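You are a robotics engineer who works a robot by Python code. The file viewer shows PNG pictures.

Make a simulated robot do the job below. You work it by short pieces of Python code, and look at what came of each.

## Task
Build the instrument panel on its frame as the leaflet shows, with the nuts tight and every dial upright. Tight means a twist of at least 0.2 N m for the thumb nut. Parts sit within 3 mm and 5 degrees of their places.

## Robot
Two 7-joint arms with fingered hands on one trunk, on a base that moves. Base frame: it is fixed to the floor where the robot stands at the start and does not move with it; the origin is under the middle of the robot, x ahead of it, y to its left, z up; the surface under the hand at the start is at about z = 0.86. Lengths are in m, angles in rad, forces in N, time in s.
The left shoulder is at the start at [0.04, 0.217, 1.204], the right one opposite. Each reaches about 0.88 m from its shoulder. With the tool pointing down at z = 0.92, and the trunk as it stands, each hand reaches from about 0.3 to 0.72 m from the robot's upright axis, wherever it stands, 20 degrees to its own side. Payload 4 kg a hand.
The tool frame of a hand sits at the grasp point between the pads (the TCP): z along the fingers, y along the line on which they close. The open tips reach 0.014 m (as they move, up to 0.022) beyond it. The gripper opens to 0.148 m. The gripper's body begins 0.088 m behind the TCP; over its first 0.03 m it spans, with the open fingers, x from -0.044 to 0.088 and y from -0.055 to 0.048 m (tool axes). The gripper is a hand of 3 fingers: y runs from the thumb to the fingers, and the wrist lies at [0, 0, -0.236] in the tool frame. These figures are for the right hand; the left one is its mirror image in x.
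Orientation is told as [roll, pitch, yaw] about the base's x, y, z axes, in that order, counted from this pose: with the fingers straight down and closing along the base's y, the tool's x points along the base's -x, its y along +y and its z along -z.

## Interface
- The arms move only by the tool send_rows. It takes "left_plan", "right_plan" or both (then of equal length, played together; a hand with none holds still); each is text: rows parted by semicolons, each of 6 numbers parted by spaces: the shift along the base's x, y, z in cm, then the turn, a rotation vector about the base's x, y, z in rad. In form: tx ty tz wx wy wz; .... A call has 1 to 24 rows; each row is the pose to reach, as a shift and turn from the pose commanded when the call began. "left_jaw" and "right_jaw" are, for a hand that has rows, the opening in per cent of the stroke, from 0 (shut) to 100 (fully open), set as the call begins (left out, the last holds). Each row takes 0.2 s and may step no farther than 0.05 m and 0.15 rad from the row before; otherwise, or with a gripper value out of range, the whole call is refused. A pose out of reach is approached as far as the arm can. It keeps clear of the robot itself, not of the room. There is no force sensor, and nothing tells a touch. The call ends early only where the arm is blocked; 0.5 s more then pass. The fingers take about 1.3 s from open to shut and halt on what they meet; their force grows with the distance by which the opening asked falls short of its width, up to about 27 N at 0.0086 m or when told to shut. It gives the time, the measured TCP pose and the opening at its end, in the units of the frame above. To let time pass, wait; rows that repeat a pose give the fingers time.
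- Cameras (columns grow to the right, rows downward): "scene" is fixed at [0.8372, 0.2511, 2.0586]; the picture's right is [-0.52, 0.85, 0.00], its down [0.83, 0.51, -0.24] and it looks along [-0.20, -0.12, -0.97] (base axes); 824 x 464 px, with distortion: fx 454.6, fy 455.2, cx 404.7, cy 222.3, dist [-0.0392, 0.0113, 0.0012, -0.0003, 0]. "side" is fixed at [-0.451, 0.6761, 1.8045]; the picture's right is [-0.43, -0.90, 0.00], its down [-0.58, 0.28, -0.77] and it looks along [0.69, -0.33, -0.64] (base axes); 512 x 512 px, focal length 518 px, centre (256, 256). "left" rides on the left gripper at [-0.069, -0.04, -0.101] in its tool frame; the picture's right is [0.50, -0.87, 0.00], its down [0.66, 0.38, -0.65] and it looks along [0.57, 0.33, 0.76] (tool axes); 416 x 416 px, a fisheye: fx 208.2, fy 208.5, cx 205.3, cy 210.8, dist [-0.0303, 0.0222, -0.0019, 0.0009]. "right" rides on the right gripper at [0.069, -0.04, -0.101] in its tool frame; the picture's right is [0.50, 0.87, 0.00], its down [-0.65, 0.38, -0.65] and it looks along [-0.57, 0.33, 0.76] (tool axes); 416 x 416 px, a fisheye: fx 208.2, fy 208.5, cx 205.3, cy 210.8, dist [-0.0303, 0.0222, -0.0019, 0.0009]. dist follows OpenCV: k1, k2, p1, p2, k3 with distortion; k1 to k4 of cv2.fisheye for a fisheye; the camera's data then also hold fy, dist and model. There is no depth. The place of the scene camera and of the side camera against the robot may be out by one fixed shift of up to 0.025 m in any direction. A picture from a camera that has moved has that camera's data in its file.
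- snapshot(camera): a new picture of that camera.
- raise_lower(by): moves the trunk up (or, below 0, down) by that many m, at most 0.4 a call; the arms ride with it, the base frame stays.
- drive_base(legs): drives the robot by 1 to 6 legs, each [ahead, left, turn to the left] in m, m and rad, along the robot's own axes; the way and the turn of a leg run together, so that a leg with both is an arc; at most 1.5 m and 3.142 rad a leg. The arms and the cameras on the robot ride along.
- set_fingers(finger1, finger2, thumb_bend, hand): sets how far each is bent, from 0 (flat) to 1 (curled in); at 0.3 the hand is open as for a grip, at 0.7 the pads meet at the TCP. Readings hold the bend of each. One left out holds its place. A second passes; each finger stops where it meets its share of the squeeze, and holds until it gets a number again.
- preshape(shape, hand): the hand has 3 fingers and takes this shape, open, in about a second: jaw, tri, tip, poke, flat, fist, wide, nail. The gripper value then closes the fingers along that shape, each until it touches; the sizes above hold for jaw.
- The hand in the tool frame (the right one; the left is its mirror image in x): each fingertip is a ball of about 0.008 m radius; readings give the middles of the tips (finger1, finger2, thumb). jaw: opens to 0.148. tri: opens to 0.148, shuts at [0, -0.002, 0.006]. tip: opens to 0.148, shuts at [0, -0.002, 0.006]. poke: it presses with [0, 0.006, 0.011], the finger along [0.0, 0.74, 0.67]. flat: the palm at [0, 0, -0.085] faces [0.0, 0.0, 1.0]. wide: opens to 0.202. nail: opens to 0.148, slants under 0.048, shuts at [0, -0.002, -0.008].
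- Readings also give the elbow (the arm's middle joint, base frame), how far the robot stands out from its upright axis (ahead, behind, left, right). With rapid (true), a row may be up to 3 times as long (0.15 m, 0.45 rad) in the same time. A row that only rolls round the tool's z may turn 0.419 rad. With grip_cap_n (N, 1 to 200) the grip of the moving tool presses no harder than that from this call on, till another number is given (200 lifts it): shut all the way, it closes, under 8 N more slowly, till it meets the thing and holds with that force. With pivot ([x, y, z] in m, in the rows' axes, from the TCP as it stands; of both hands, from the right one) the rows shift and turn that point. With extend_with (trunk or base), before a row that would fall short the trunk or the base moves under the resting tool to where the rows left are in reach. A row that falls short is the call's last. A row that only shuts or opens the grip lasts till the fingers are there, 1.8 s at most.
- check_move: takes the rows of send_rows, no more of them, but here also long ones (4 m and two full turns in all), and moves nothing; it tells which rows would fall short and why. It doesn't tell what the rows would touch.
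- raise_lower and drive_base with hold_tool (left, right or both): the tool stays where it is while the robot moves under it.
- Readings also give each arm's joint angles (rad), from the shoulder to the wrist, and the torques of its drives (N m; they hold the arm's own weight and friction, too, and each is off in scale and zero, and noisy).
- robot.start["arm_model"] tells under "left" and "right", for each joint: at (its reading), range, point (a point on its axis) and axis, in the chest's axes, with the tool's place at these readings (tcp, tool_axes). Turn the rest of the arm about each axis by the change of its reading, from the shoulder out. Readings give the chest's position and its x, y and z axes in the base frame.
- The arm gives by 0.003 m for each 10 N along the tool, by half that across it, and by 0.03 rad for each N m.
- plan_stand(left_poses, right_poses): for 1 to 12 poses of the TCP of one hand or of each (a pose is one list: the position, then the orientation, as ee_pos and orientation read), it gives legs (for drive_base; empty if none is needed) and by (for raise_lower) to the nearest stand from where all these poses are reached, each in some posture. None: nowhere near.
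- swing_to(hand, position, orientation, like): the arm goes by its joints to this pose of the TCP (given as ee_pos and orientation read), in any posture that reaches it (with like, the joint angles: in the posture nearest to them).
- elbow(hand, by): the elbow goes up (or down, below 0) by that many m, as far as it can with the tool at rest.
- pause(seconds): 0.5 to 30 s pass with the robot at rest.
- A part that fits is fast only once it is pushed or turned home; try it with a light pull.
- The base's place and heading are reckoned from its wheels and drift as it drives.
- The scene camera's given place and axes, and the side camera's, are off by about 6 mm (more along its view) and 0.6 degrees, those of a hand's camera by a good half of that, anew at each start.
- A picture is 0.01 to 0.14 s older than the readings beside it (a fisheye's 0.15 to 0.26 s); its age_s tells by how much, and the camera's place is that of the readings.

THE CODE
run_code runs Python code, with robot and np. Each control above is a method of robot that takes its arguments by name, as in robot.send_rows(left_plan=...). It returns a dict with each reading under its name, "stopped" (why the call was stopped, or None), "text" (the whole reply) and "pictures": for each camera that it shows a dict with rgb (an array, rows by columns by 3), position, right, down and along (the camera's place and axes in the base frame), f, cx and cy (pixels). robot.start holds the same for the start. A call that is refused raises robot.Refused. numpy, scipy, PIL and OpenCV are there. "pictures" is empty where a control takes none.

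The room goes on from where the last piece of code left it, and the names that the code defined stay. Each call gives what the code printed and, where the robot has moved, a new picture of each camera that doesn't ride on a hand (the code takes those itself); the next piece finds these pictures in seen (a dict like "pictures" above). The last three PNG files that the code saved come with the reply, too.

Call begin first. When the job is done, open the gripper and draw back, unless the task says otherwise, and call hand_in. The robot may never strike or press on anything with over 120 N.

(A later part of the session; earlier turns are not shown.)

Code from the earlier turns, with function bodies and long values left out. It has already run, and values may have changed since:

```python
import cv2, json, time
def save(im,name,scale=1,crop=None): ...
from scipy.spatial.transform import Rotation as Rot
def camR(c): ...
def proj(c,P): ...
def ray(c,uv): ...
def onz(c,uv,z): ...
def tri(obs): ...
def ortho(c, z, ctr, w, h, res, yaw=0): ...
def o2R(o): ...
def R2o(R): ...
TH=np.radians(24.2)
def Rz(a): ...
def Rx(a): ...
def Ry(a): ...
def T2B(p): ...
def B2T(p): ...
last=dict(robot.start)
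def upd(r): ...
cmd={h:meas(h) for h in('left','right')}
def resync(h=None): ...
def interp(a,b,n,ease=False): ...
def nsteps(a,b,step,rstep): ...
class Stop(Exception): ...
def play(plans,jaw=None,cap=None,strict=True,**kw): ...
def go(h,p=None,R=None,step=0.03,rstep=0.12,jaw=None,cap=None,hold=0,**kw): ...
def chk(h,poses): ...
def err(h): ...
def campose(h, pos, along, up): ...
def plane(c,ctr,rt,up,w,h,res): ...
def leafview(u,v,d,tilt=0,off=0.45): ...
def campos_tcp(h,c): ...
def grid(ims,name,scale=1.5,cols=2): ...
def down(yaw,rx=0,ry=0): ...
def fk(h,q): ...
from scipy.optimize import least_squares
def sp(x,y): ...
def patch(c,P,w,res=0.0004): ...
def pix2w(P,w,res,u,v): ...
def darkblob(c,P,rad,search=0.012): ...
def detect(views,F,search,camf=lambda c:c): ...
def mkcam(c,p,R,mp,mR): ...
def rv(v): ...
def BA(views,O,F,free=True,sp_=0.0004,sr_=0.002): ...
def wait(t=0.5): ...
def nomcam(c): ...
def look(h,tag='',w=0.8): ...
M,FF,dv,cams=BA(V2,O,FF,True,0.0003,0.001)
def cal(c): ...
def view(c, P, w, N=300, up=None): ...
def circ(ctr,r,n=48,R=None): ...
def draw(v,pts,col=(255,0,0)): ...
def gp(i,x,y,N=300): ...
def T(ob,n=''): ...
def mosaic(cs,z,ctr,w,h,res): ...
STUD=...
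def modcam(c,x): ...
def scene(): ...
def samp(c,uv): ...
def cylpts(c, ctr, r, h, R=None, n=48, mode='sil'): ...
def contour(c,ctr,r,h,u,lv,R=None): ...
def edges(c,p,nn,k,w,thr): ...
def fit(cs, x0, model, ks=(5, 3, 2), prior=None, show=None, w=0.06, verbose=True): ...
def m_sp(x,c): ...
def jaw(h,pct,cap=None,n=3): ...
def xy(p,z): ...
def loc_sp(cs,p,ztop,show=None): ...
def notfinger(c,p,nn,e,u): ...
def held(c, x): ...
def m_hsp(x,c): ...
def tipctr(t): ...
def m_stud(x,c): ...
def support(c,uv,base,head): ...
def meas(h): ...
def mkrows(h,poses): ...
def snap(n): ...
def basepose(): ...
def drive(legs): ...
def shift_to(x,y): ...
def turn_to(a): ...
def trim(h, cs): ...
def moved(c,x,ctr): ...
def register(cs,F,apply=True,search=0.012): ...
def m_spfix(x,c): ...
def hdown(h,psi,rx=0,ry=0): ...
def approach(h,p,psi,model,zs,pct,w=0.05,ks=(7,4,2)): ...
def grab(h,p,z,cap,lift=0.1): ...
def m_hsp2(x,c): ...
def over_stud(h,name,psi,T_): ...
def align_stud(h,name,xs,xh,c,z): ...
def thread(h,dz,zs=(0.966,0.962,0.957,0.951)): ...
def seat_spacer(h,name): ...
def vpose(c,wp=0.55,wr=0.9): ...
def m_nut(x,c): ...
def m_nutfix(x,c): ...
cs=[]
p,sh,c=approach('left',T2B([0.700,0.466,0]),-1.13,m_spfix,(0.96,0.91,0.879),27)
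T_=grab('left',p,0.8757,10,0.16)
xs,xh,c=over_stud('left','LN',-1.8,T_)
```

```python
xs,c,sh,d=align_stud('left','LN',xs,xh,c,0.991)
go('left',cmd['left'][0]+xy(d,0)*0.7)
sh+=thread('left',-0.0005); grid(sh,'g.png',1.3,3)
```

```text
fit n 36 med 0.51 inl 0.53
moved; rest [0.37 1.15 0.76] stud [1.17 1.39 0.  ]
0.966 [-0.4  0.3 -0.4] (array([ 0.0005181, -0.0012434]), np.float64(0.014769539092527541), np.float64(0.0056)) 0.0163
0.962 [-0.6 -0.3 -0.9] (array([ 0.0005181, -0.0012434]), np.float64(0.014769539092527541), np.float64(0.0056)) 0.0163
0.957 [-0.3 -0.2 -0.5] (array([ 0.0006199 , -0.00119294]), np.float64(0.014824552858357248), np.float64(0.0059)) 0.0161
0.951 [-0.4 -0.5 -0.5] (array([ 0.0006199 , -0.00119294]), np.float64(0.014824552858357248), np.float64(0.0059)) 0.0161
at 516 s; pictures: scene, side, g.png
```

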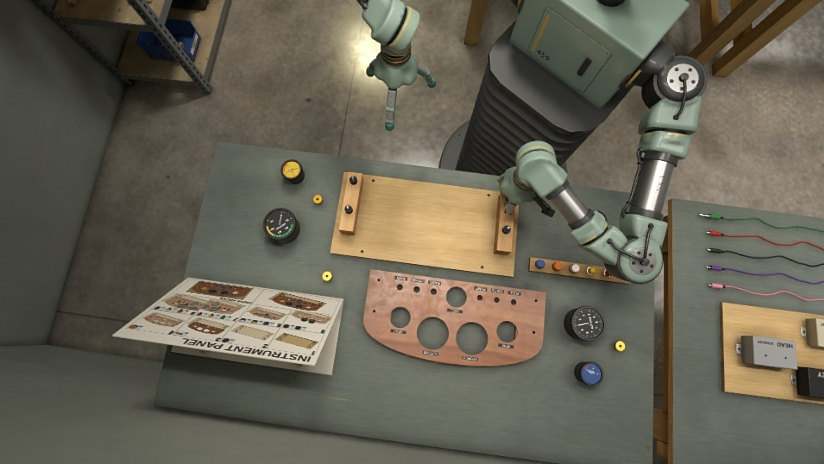

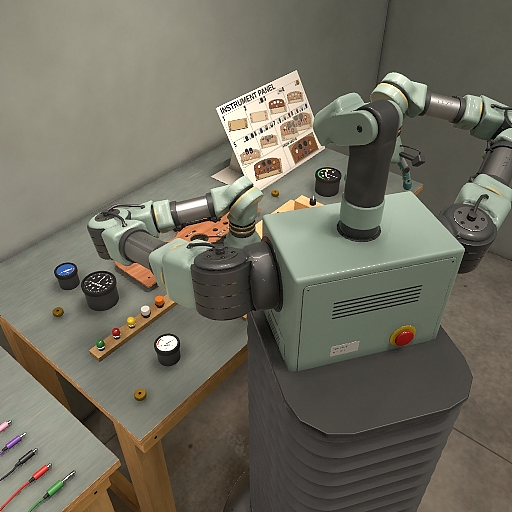

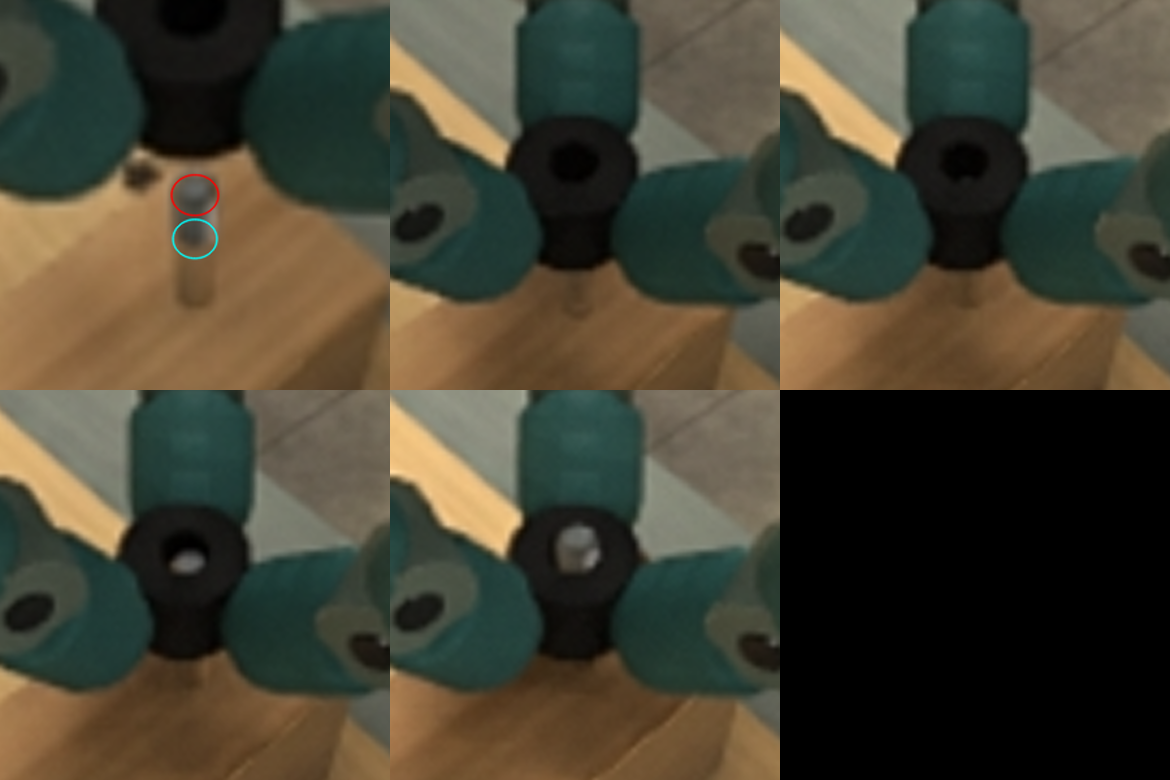

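```python
s1=seat_spacer('left','LN')
PV=[]
go('left',T2B([0.62,0.15,1.03]),hdown('left',-1.0),jaw=100)
for x,y,z,psi in[(0.80,0.17,0.97,0.0),(0.80,0.16,0.97,-1.0),(0.78,0.13,0.96,-2.1),(0.83,0.05,0.97,0.5),(0.82,0.0,0.98,-1.0),(0.76,-0.04,0.98,-2.2)]:
    go('left',T2B([x,y,z]),hdown('left',psi)); PV.append(look('left')); print(last['left_joint angles'])
grid(PV,'g.png',1.3,3); grid(s1,'h.png',1,1)
```

```text
(array([-1.1,  0.7,  0.4]), array([-0.01,  0.35,  0.08])) (array([ 0.0006199 , -0.00119294]), np.float64(0.014824552858357248), np.float64(0.0059))
fit n 50 med 0.17 inl 0.92
[0.48808706 0.10572685 0.93441082]
[1.307, 0.785, -1.176, 1.377, -2.536, 2.14, 1.972]
[1.412, 0.782, -1.36, 1.356, -2.363, 2.004, 1.066]
[1.487, 0.735, -1.529, 1.388, -2.224, 1.869, 0.129]
[1.419, 0.391, -1.25, 0.796, -2.539, 2.032, 2.365]
[1.529, 0.215, -1.504, 0.522, -2.25, 1.902, 0.869]
[1.56, 0.23, -1.618, 0.817, -2.133, 1.852, -0.026]
at 552 s; pictures: scene, side, g.png, h.png
```

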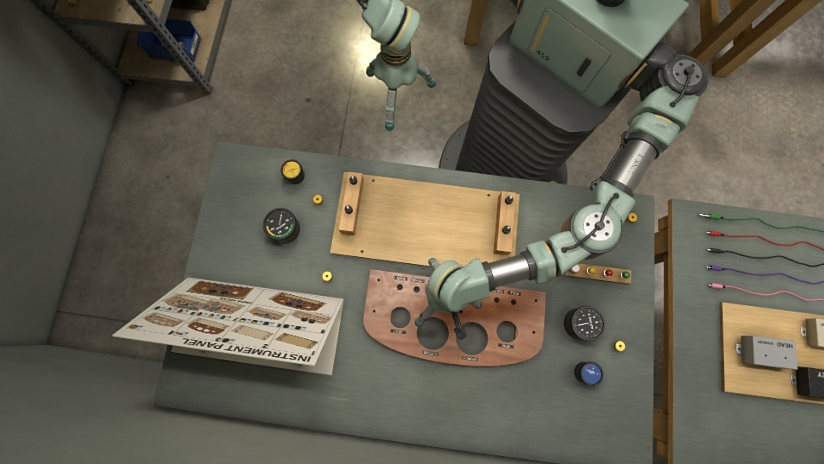

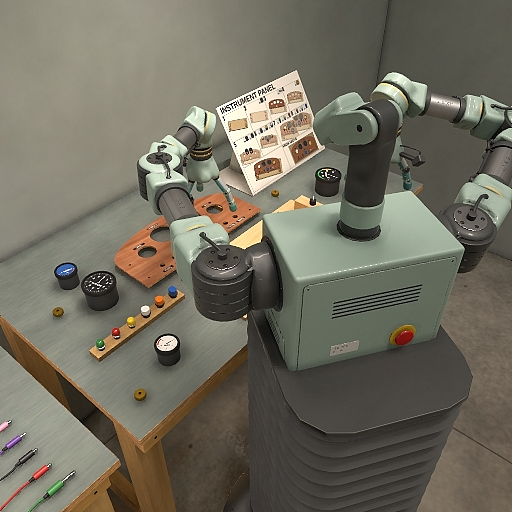

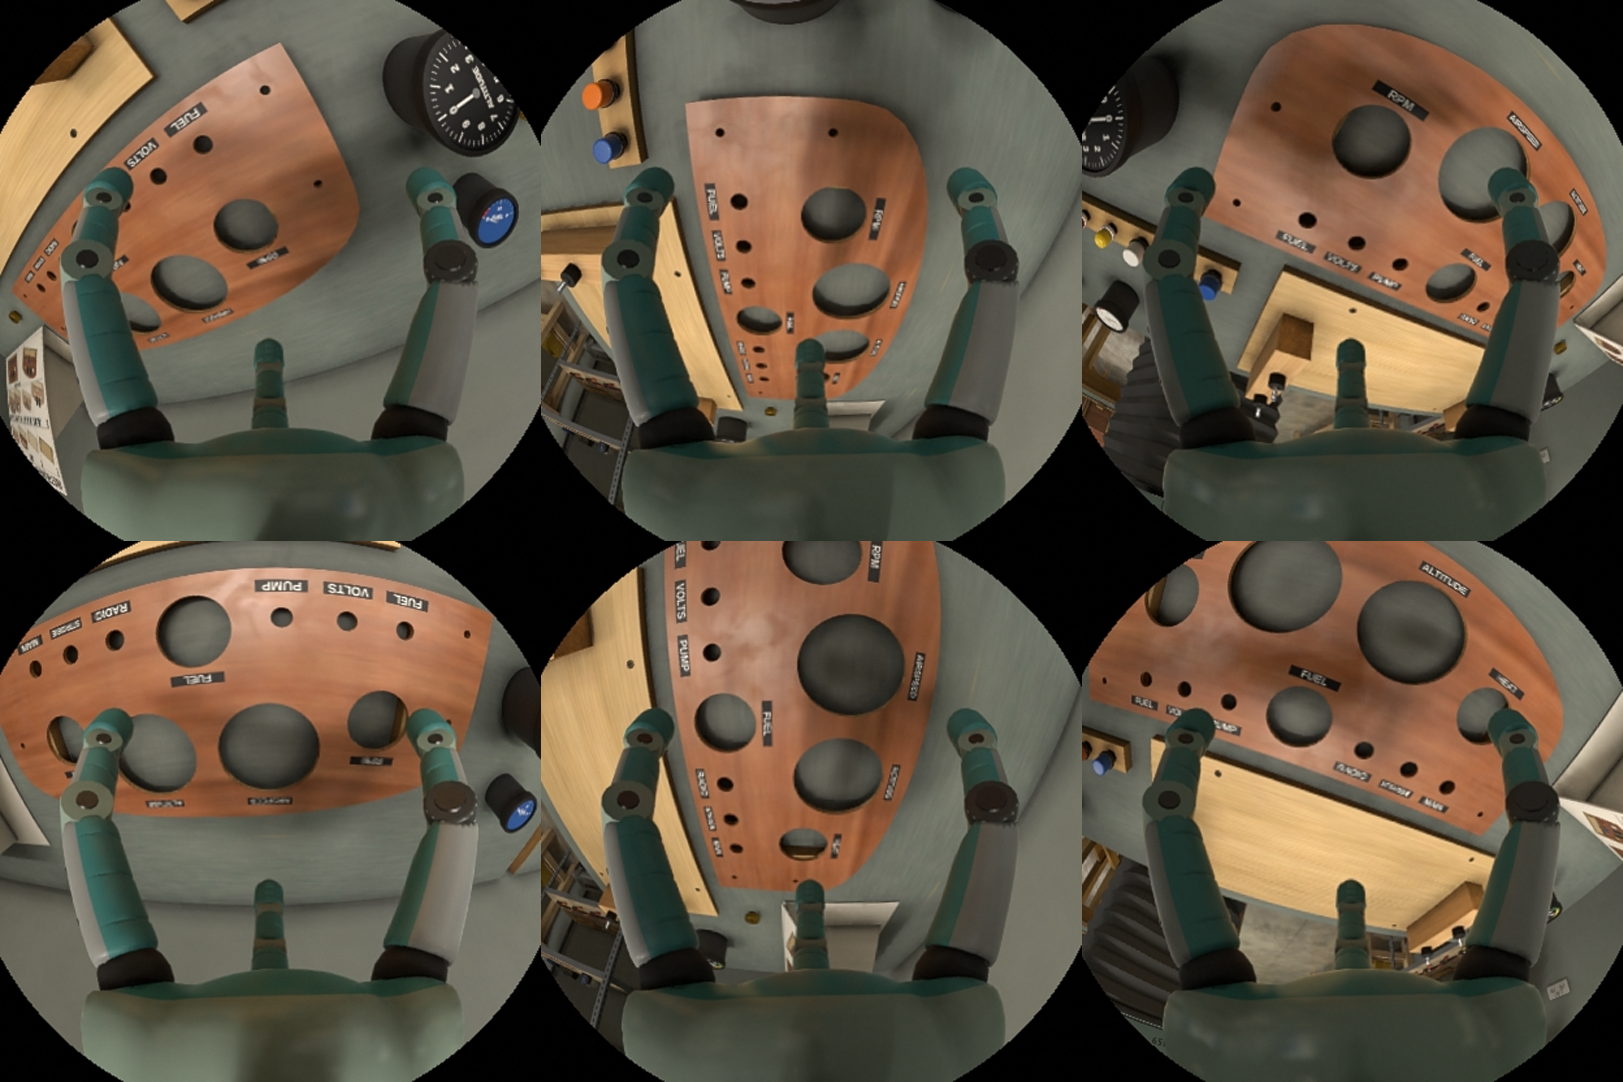

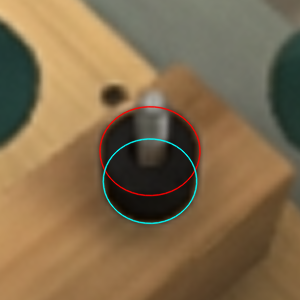

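```python
PC=[cal(c) for c in PV]
WP=(1,-0.3,-0.4)
def pgeom(g):
    a,b,cc,d,e,f,rl,rk,rs,rb,rh=g
    H={'hLN':(0,.205,rh),'hLF':(.08,.205,rh),'hRN':(0,-.205,rh),'hRF':(.08,-.205,rh),'fuel':(b,0,rs),'speed':(cc,d,rb),'alt':(cc,-d,rb),'rpm':(e,f,rs),'heat':(e,-f,rs)}
    for i,y in enumerate((.148,.104,.06)): H['k%d'%(i+1)]=(a,y,rl); H['k%d'%(6-i)]=(a,-y,rk)
    return H
def onpanel(c,p,nn,e,u):
    a=samp(c,(e+nn*2.0)[:,None])[:,0]; b=samp(c,(e-nn*1.5)[:,None])[:,0]
    return (a[:,0]>a[:,1]*1.25)&(a[:,0]>50)&~((b[:,1]>b[:,0]*1.25+2)&(b[:,2]>b[:,0]*1.12+2))
def ppose(x): return T2B(x[:3]),Rz(TH)@rv(x[3:6])
def pmodel(P,R,H,c,names=None):
    return [dict(ctr=P+R@[h[0],h[1],0],R=R,r=h[2],w=WP,thr=5,keep=onpanel,n=int(max(12,min(60,h[2]*2000))),k=99 if h[2]>0.005 else 2.5) for n,h in H.items() if names is None or n in names]
g0=np.array([0.011,0.016,0.112,0.05,0.086,0.137,0.0072,0.008,0.0262,0.04,0.0035])
x0=np.array([0.732,0.0003,0.8807,0,0,-0.003])
XP=[]
for c in PC:
    x=fit([c],x0,lambda x,c:pmodel(*ppose(x),pgeom(g0),c),ks=(4,2),prior=lambda x:(x-x0)/[.003,.003,.001,.003,.003,.01]); XP.append(x); print((x*1e3).round(1))
idx={id(c):i for i,c in enumerate(PC)}
def mj(x,c):
    i=idx[id(c)]; return pmodel(*ppose(x[11+6*i:17+6*i]),pgeom(x[:11]),c)
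x=fit(PC,np.r_[g0,np.ravel(XP)],mj,ks=(2.5,2),prior=lambda x:((x[11:].reshape(-1,6)-x0)/[.003,.003,.001,.003,.003,.01]).ravel())
g1=x[:11]; print((g1*1e3).round(2)); print((x[11:].reshape(-1,6)*1e3).round(1)); XP=x[11:].reshape(-1,6)
PH=pgeom(g1)
P,R=ppose(XP[3])
vs=[view(PC[3],P+R@[*PH[n][:2],0],w) for n,w in(('rpm',0.08),('k1',0.03),('k4',0.03),('speed',0.1))]
P,R=ppose(XP[1]); vs+=[view(PC[1],P+R@[*PH[n][:2],0],w) for n,w in(('hLN',0.03),('hLF',0.03),('k1',0.03),('fuel',0.08))]
grid(vs,'g.png',1.3,4)
```

```text
fit n 290 med 0.34 inl 0.66
[ 7.329e+02  4.000e-01  8.816e+02  9.000e-01  2.000e-01 -3.000e+00]
fit n 368 med 0.35 inl 0.69
[ 7.334e+02  8.000e-01  8.809e+02  2.700e+00  1.100e+00 -5.000e-01]
fit n 314 med 0.36 inl 0.68
[ 7.339e+02  5.000e-01  8.816e+02  9.000e-01  5.000e-01 -7.000e-01]
fit n 363 med 0.29 inl 0.72
[ 7.338e+02  8.000e-01  8.809e+02 -5.000e-01  3.700e+00 -1.900e+00]
fit n 361 med 0.33 inl 0.68
[734.7   1.6 882.5   3.6  13.3  -7.2]
fit n 352 med 0.43 inl 0.66
[ 7.337e+02  9.000e-01  8.810e+02 -4.000e-01  8.200e+00 -2.300e+00]
fit n 2021 med 0.16 inl 0.88
[ 11.07  17.14 114.96  50.02  87.03 137.1    6.98   7.82  26.47  40.39
   3.16]
[[ 7.323e+02  2.000e-01  8.812e+02 -9.000e-01  1.500e+00 -5.100e+00]
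 [ 7.325e+02  3.000e-01  8.804e+02  2.000e-01  2.800e+00 -2.400e+00]
 [ 7.326e+02  2.000e-01  8.810e+02 -7.000e-01  2.000e-01 -2.000e+00]
 [ 7.333e+02  8.000e-01  8.809e+02 -1.600e+00  9.300e+00 -2.600e+00]
 [ 7.329e+02  6.000e-01  8.804e+02 -2.400e+00  7.400e+00 -3.200e+00]
 [ 7.326e+02  9.000e-01  8.804e+02  1.000e-01  3.300e+00 -2.600e+00]]
at 552 s; pictures: g.png
```

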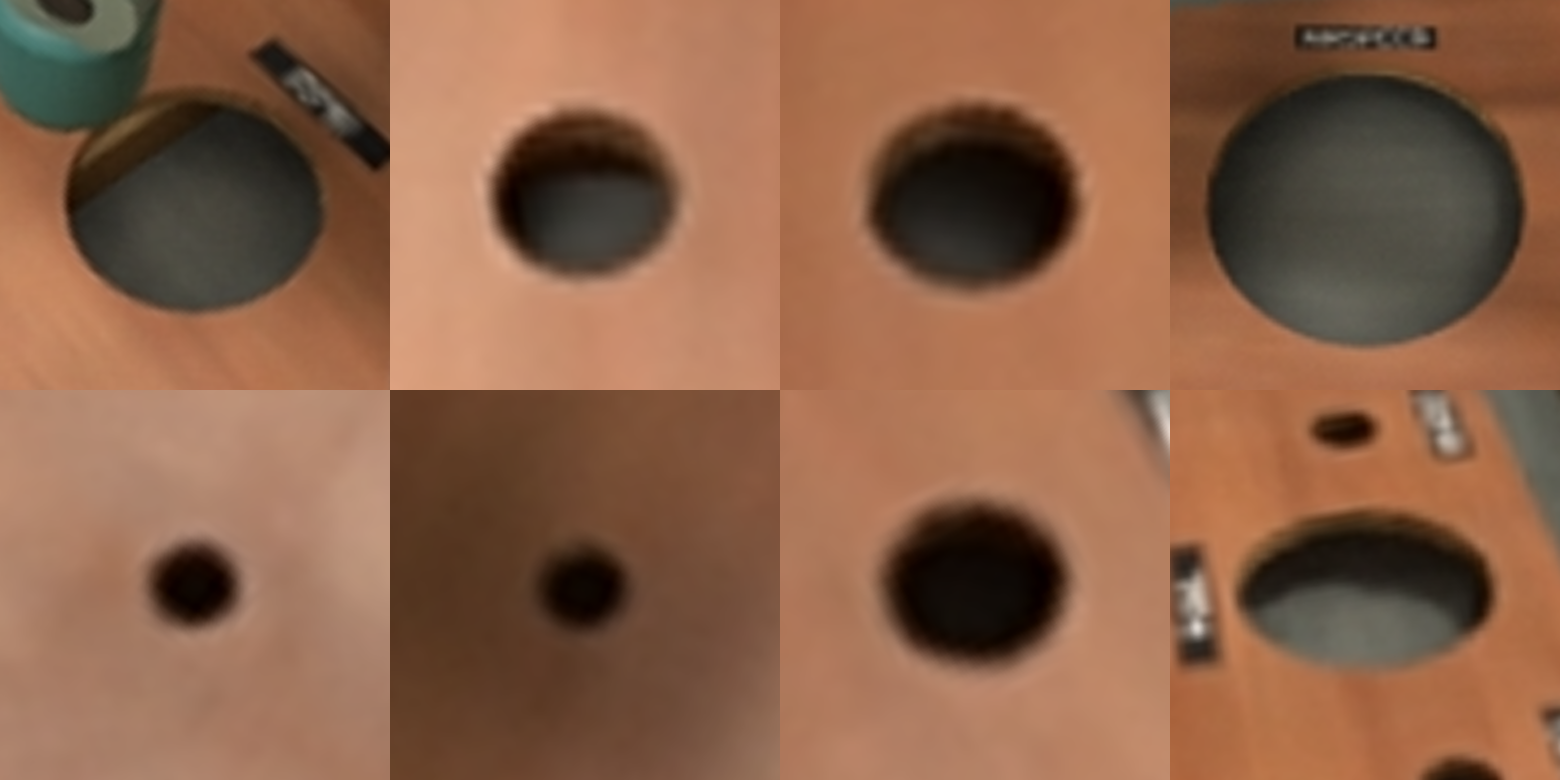

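```python
g1=np.array([0.011,0.017,0.115,0.05,0.087,0.137,0.0071,0.008,0.0265,0.0405,0.0033]); PH=pgeom(g1)
go('left',T2B([0.62,0.2,1.12]),hdown('left',-0.9))
shift_to(0.14,-0.08); turn_to(-15)
print(B2T(cmd['left'][0]),B2T(cmd['right'][0]))
cs=[]
for x,y,z,yw in[(0.66,0.0,1.06,-0.52),(0.56,-0.10,1.08,-0.52),(0.70,-0.06,1.05,-0.52)]:
    go('left',T2B([x,y,z]),hdown('left',yw),jaw=100); cs.append(look('left')); print(last['left_joint angles'],last['left_elbow'])
trim('left',cs); register(cs,FF,search=0.02); print(basepose())
go('left',T2B([0.74,0.03,1.08]))
cs=[]
for x,y,z,yw in[(0.55,-0.33,1.06,0.3),(0.60,-0.27,1.04,-0.4),(0.62,-0.25,1.04,0.9)]:
    go('right',T2B([x,y,z]),hdown('right',yw),jaw=100); cs.append(look('right')); print(last['right_joint angles'])
trim('right',cs); register(cs,FF,apply=False)
go('right',T2B([0.5,-0.42,1.1]),hdown('right',0.5))
```

```text
base [ 0.146 -0.078] -34.1
base [ 0.139 -0.078] -15.5
[0.60054033 0.06517827 1.1187    ] [ 0.45353898 -0.41525444  1.1214    ]
[1.566, 0.754, -1.339, 1.861, -2.316, 2.248, 1.628] [0.4077, 0.474, 1.2333]
[1.562, 0.471, -1.251, 2.037, -2.314, 2.358, 2.026] [0.4742, 0.3971, 1.232]
[1.585, 0.567, -1.396, 1.604, -2.321, 2.185, 1.593] [0.452, 0.425, 1.2381]
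trim left [ 0.2 -1.4 -0.4] [0.7 3.6 0.3]
register 29 ['hLF', 'hRF', 'hRN', 'k1', 'k2', 'k3', 'k4', 'k5', 'k6', 'sLF', 'sLN', 'sRF', 'sRN'] [-0.75 -1.68  6.23  0.09] res 0.13 0.62
(array([ 0.13733915, -0.08175638]), np.float64(-0.2638702555669542))
[1.689, 0.578, -1.503, 1.899, -2.124, 2.046, 1.649]
[1.593, 0.368, -1.438, 1.689, -2.262, 2.114, 2.302]
[1.707, 0.291, -1.613, 1.581, -2.058, 1.908, 1.079]
trim right [0.9 0.5 0.4] [-0.9  1.   2.8]
register 23 ['hRF', 'hRN', 'k3', 'k4', 'k5', 'k6', 'sLF', 'sLN', 'sRF', 'sRN'] [-0.74 -0.72  0.88  0.12] res 0.18 0.79
at 582 s; pictures: scene, side
```

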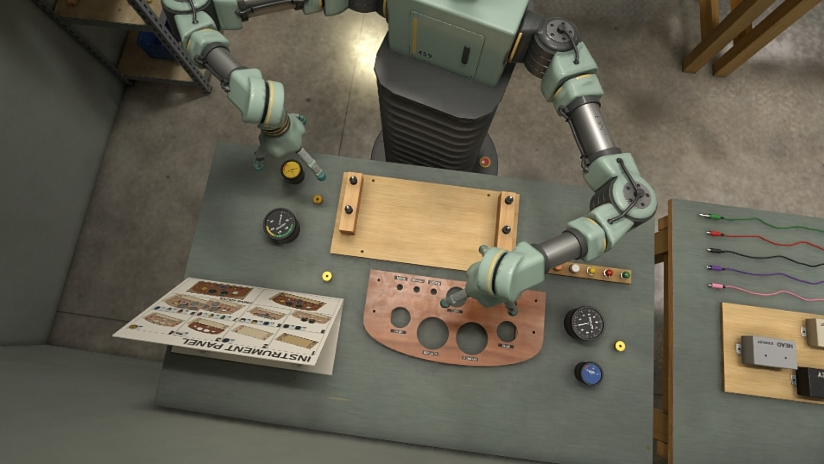

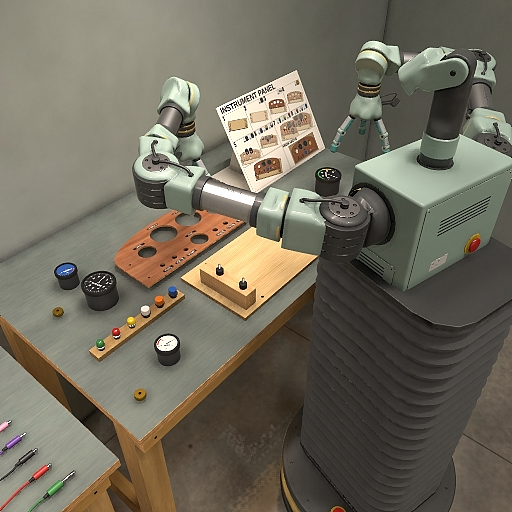

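```python
def pmodel(P,R,H,c,names=None):
    out=[]
    for n,h in H.items():
        if names is not None and n not in names: continue
        ctr=P+R@[h[0],h[1],0]
        def keep(c,p,nn,e,u,ctr=ctr,r=h[2]):
            loc=(c['position']-ctr)@R; d=loc-u*r
            wall=-0.006*(u*d).sum(1)/loc[2]
            return onpanel(c,p,nn,e,u)&((wall<0.001)|(r<0.009))&(loc[2]>0.3*np.linalg.norm(loc))
        out.append(dict(ctr=ctr,R=R,r=h[2],w=WP,thr=5,keep=keep,n=int(max(16,min(72,h[2]*2500))),k=99 if h[2]>0.005 else 2.5))
    return out
def showpanel(c,P,R,name,sc=2.5):
    v=dict(c); v['rgb']=cv2.resize(c['rgb'],None,fx=sc,fy=sc,interpolation=cv2.INTER_CUBIC); v.update(f=c['f']*sc,fy=c['fy']*sc,cx=(c['cx']+.5)*sc-.5,cy=(c['cy']+.5)*sc-.5)
    for n,h in PH.items(): draw(v,circ(P+R@[h[0],h[1],0],h[2],R=R),(0,255,0))
    if name: save(v,name)
    return v
def fitpanel(cs,x0,sd,ks=(4,2)): 
    return fit(cs,x0,lambda x,c:pmodel(*ppose(x),PH,c),ks=ks,prior=lambda x:(x-x0)/np.array(sd))
xp=np.array([0.7325,0.0004,0.8807,0,0,-0.0028]); GC=np.array([0.071,0,0])
for z in(0.96,0.91):
    P,R=ppose(xp); go('left',xy(P+R@GC,z),hdown('left',-np.pi/6+xp[5]),jaw=50,step=0.02); c=cal(look('left'))
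    xp=fitpanel([c],np.r_[xp[:2],0.8807,0,0,xp[5]],[.003,.003,.0005,.002,.002,.01]); print((xp*1e3).round(1),err('left'))
showpanel(c,*ppose(xp),'l.png')
```

```text
fit n 260 med 0.09 inl 0.99
[ 7.329e+02  6.000e-01  8.807e+02 -3.000e-01  3.000e-01 -3.400e+00] (array([-2.7,  1.4,  0.6]), array([-0.13, -0.16,  0.28]))
fit n 224 med 0.12 inl 0.97
[ 7.322e+02  2.000e-01  8.804e+02 -1.500e+00  4.000e-01 -3.900e+00] (array([0.9, 1.5, 0.8]), array([-0.25, -0.15, -0.14]))
at 587 s; pictures: scene, side, l.png
```

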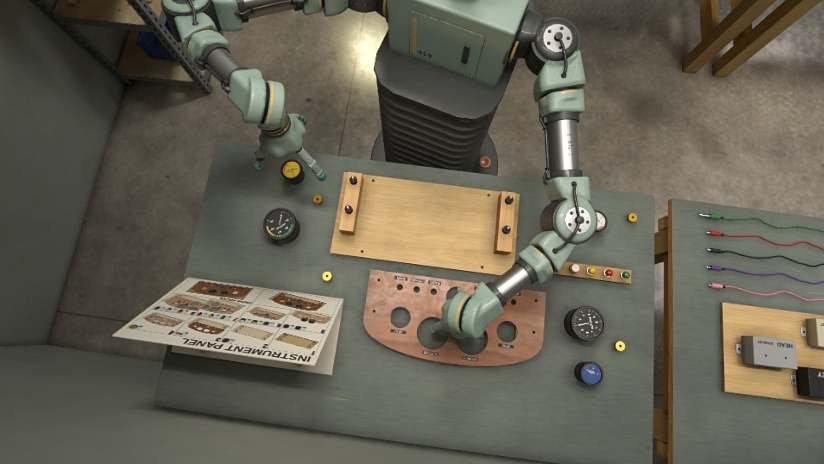

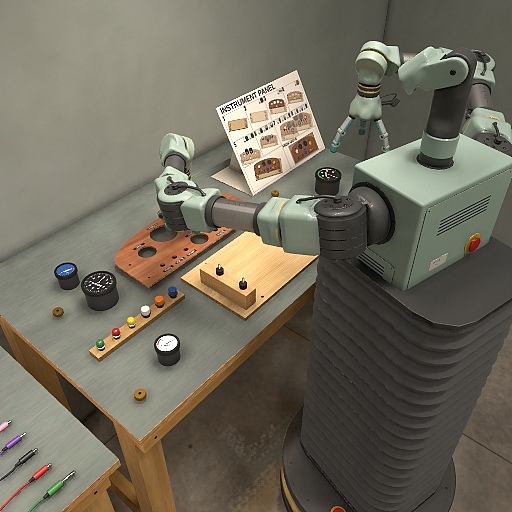

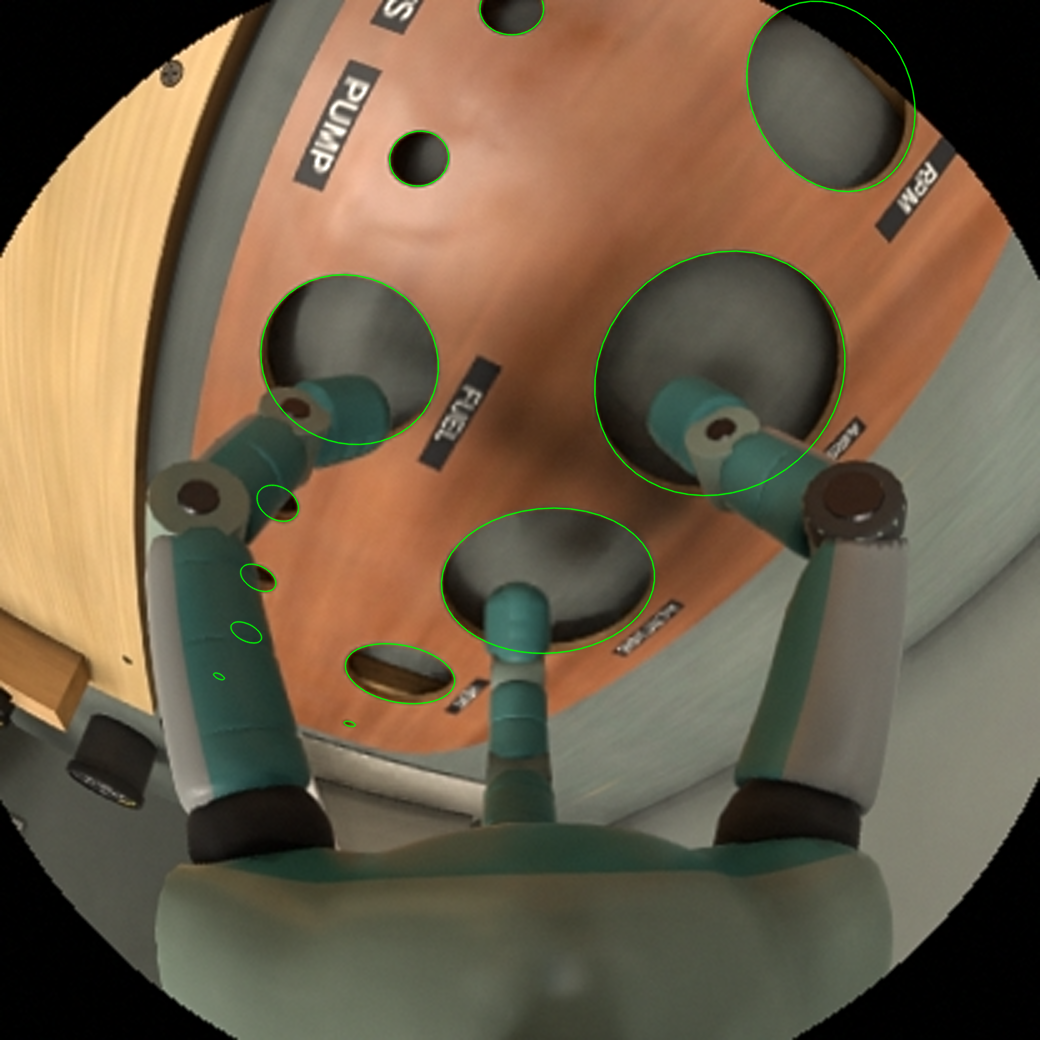

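```python
P,R=ppose(xp)
go('left',xy(P+R@GC,0.89),step=0.008); go('left',xy(P+R@GC,0.8818),step=0.003); wait(); print(err('left'),last['left_fingertips'])
jaw('left',0,cap=10,n=4); c=cal(look('left')); print(last['left_width'],last['left_fingertips'],err('left'))
print((fitpanel([c],xp,[.003,.003,.002,.02,.02,.02])*1e3).round(1))
jaw('left',0,cap=24,n=4); c=cal(look('left')); print(last['left_width'],last['left_fingertips'],err('left'))
xq=fitpanel([c],xp,[.003,.003,.002,.02,.02,.02]); print((xq*1e3).round(1))
showpanel(c,*ppose(xq),'l.png')
```

```text
(array([1.4, 2.3, 1.2]), array([-0.25, -0.15, -0.14])) [[-0.0376, 0.0226, 0.0064], [0.0381, 0.0223, 0.0059], [-0.0008, -0.0457, 0.0055]]
0.0255 [[-0.0155, 0.0077, 0.0034], [0.0141, 0.0068, 0.0036], [-0.0003, -0.0166, 0.0043]] (array([-0.3,  1.6,  0.3]), array([-0.25, -0.15, -0.14]))
fit n 35 med 0.24 inl 0.66
[ 7.319e+02 -4.000e-01  8.864e+02  1.680e+01  2.890e+01 -3.600e+00]
0.0125 [[-0.0067, 0.0036, 0.0001], [0.0049, 0.0025, 0.001], [0.0004, -0.0069, 0.0017]] (array([-0.3,  1.6,  0.2]), array([-0.25, -0.15, -0.14]))
fit n 43 med 0.37 inl 0.65
[ 7.355e+02 -4.000e-01  8.828e+02  2.290e+01  9.500e+00  5.100e+00]
at 596 s; pictures: scene, side, l.png
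```

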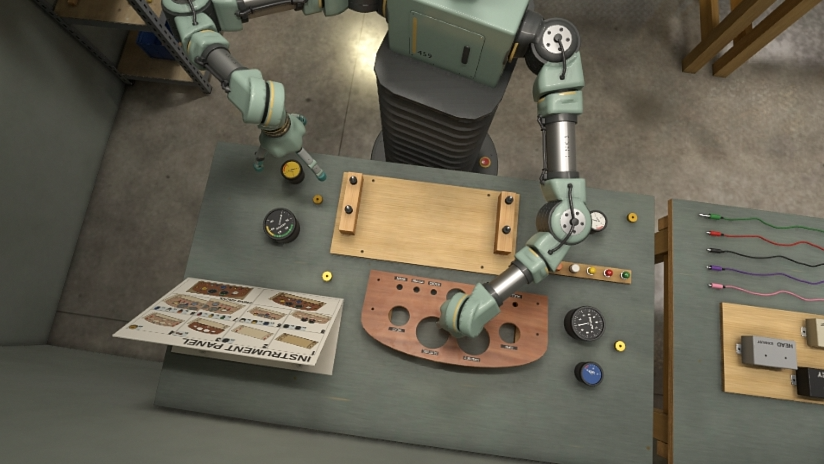

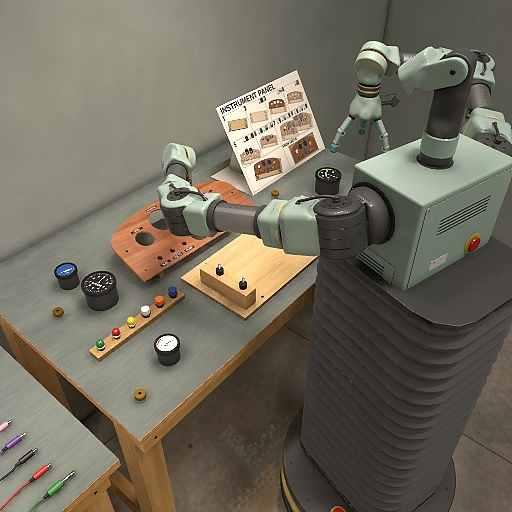

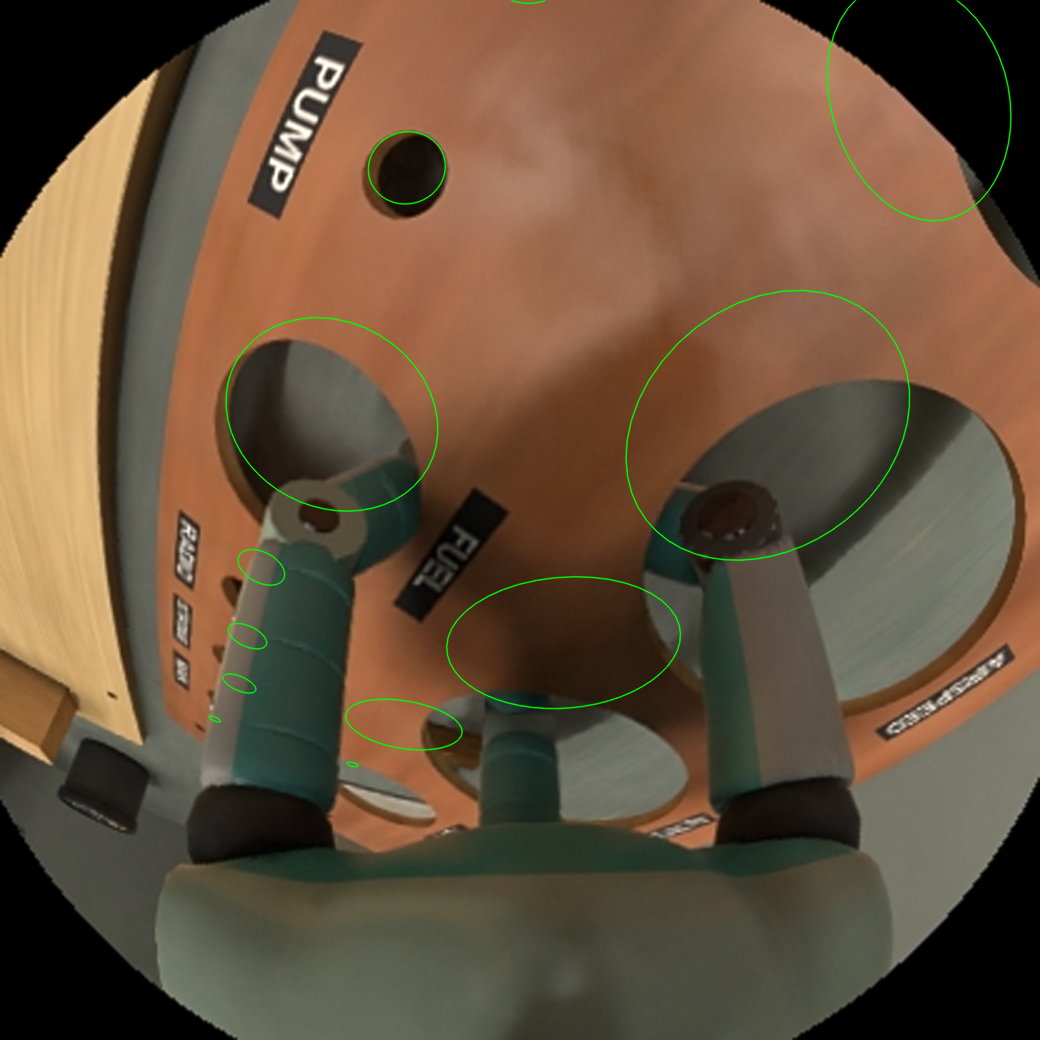

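```python
# hand-picked hole middles in the 2.5x picture for a first guess
pts={'k3':(405,175),'fuel':(316,440),'speed':(835,548),'alt':(556,757)}
def f(x):
    P,R=ppose(x); r=[]
    for n,uv in pts.items():
        q=proj(c,circ(P+R@[*PH[n][:2],0],PH[n][2],R=R)); r+=list((q.max(0)+q.min(0))/2-((np.array(uv)+.5)/2.5-.5))
    return r
s=least_squares(f,xp+[0,0,0.03,0,0,0],x_scale=0.001); print((s.x*1e3).round(1),s.fun.round(1))
xq=fitpanel([c],s.x,[.01,.01,.01,.1,.1,.1],ks=(7,4,2)); print((xq*1e3).round(1))
showpanel(c,*ppose(xq),'l.png')
P,R=ppose(xq)
for q in[(-0.027,.23),(-0.027,-.23),(0.183,0),(0.071,0)]: print(B2T(P+R@[*q,-0.006]).round(4))
save(seen['side'],'d.png',4,(90,150,290,300))
```

```text
[ 7.366e+02  7.000e-01  8.899e+02  5.170e+01 -3.305e+02 -2.560e+01] [-0.7 -1.6  2.2  1.6 -0.7 -0.1 -1.   0.1]
fit n 147 med 0.13 inl 0.89
[ 7.366e+02  7.000e-01  8.942e+02  3.120e+01 -2.896e+02 -3.320e+01]
[0.719  0.2317 0.889 ]
[ 0.706  -0.2279  0.8726]
[ 0.9136 -0.0059  0.9406]
[ 0.8063 -0.0018  0.9087]
at 596 s; pictures: l.png, d.png
```

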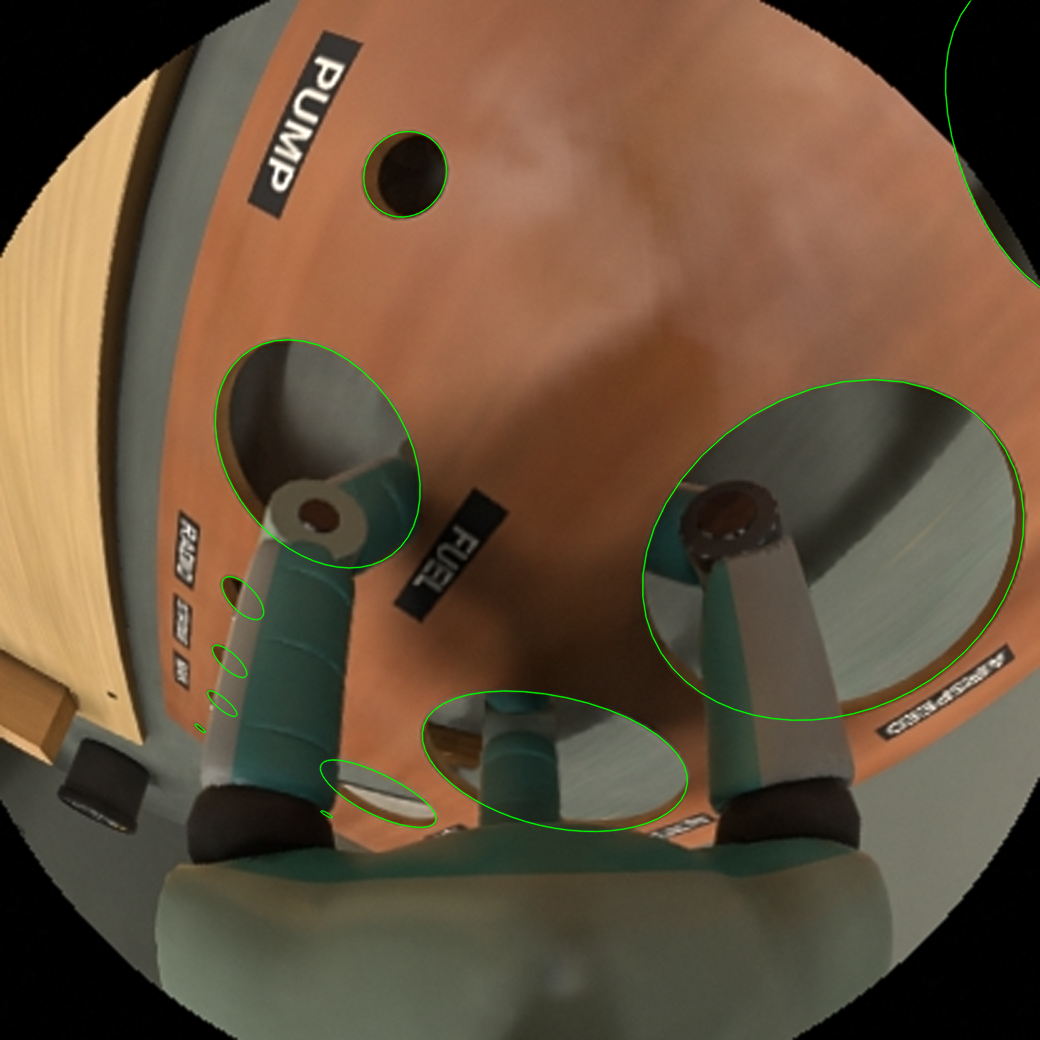

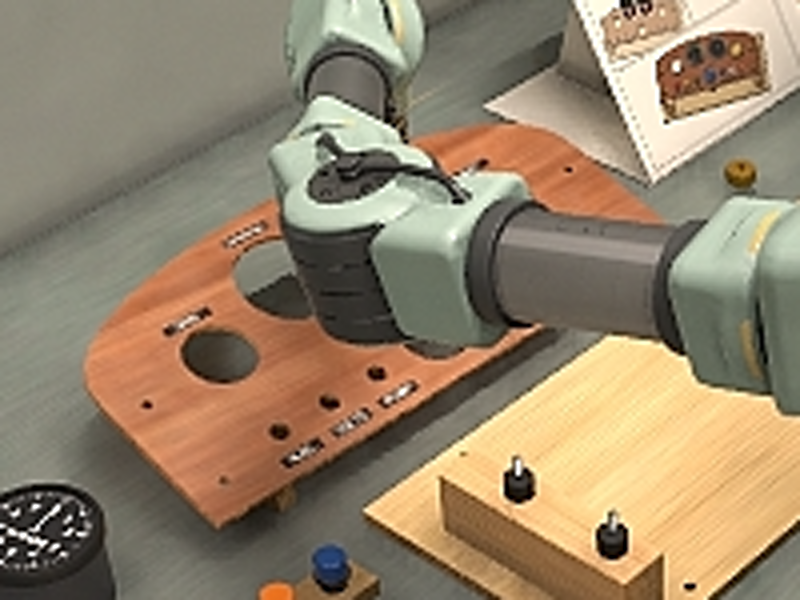

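```python
def inhand(c,x):
    P,R=ppose(x); return c['R'].T@(P-c['tcp']),c['R'].T@R
def xfrom(c,ih):
    P=c['tcp']+c['R']@ih[0]; R=c['R']@ih[1]; return np.r_[B2T(P),Rot.from_matrix(Rz(-TH)@R).as_rotvec()]
def track(ih,w=0.8,ks=(6,3,2)):
    c=cal(look('left',w=w)); x=fitpanel([c],xfrom(c,ih),[.01,.01,.01,.1,.1,.1],ks=ks); ih2=inhand(c,x)
    print('panel',(x*1e3).round(1),'moved in hand',((ih2[0]+ih2[1]@GC-ih[0]-ih[1]@GC)*1e3).round(2),(Rot.from_matrix(ih[1].T@ih2[1]).as_rotvec()*1e3).round(1),last['left_width'])
    return c,x,ih2
IH=inhand(c,xq); print(last['left_bend'])
for dz in(0.008,0.012,0.02):
    go('left',cmd['left'][0]+[0,0,dz],step=0.003); c,xq,IH=track(IH)
showpanel(c,*ppose(xq),'l.png',2)
```

```text
[0.72, 0.72, 0.68]
fit n 141 med 0.15 inl 0.87
panel [ 7.378e+02  2.000e-01  9.010e+02  3.110e+01 -3.297e+02 -2.530e+01] moved in hand [ 0.06 -0.3  -0.82] [  0.7 -40.9   8.9] 0.0112
fit n 138 med 0.13 inl 0.91
panel [ 7.380e+02  2.000e-01  9.138e+02  3.210e+01 -3.322e+02 -2.320e+01] moved in hand [ 0.01  0.04 -0.  ] [ 2.4 -2.1  1.2] 0.0112
fit n 136 med 0.1 inl 0.92
panel [ 7.384e+02  8.000e-01  9.320e+02  3.630e+01 -3.375e+02 -2.520e+01] moved in hand [-0.13 -0.07 -0.05] [ 3.4 -5.6 -2. ] 0.0112
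at 603 s; pictures: scene, side, l.png
```

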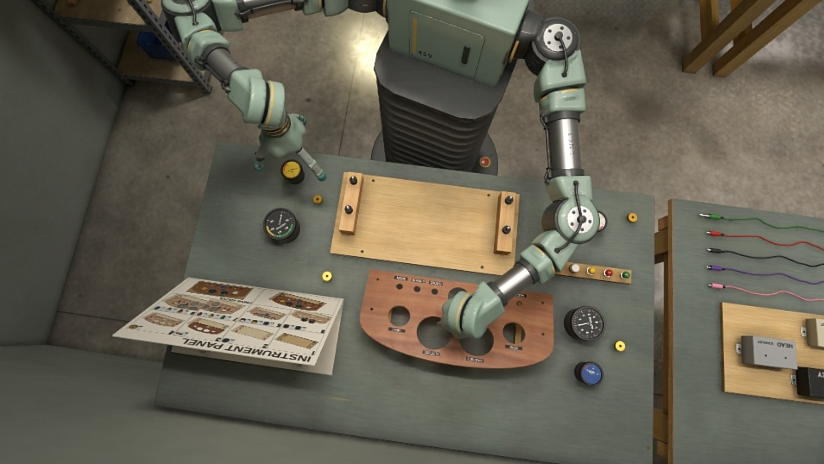

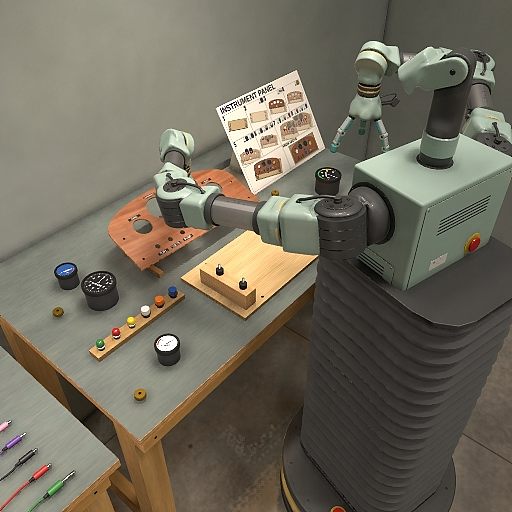

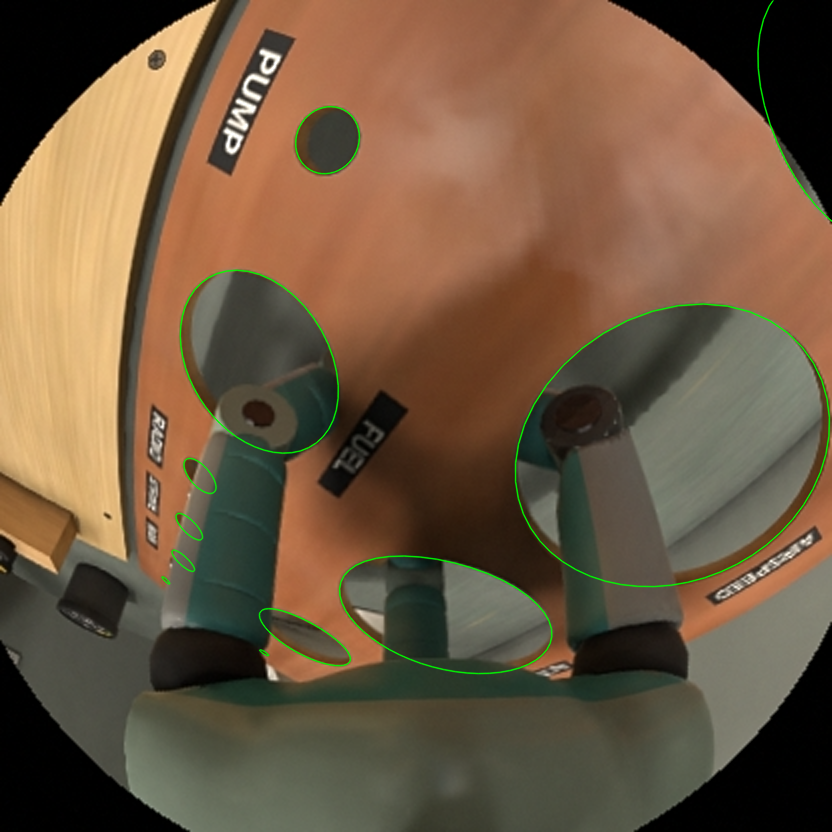

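```python
def panel_to(c,x,Pd,Rd,step=0.012,rstep=0.04):
    # move so that the panel (now at x, seen in view c) comes to pose Pd,Rd
    P,R=ppose(x); D=Rd@R.T
    p=Pd+D@(c['tcp']-P)+(cmd['left'][0]-c['tcp']); go('left',p,D@cmd['left'][1],step=step,rstep=rstep)
go('left',cmd['left'][0]+[0,0,0.07],step=0.008)
go('left',cmd['left'][0]+T2B([-0.1,0,0]),step=0.012)
c,xq,IH=track(IH)
FO=(STUD['LN']+STUD['RN'])/2; d=(STUD['LN']+STUD['LF']-STUD['RN']-STUD['RF']); FYAW=np.arctan2(d[1],d[0])-np.pi/2; FR=Rz(FYAW); print(B2T(FO),FYAW-TH)
panel_to(c,xq,T2B([0.56,-0.03,1.02]),FR)
c,xq,IH=track(IH); print(last['left_joint angles'])
showpanel(c,*ppose(xq),'l.png',2)
```

```text
fit n 130 med 0.19 inl 0.82
panel [ 6.3810e+02  4.0000e-01  1.0018e+03  3.6500e+01 -3.4460e+02 -2.2200e+01] moved in hand [ 0.07 -0.2   0.11] [ 0.1 -6.5  1.8] 0.0109
[ 0.48725 -0.0989   0.9548 ] -0.0025634709473019712
fit n 114 med 0.1 inl 0.89
panel [ 5.6010e+02 -3.0700e+01  1.0198e+03  1.0000e-01 -1.4500e+01  1.6000e+00] moved in hand [ 0.07 -0.15 -0.3 ] [  0.2 -11.7   0.5] 0.0109
[1.384, 0.674, -1.33, 1.693, -2.136, 2.196, 1.606]
at 611 s; pictures: scene, side, l.png
```

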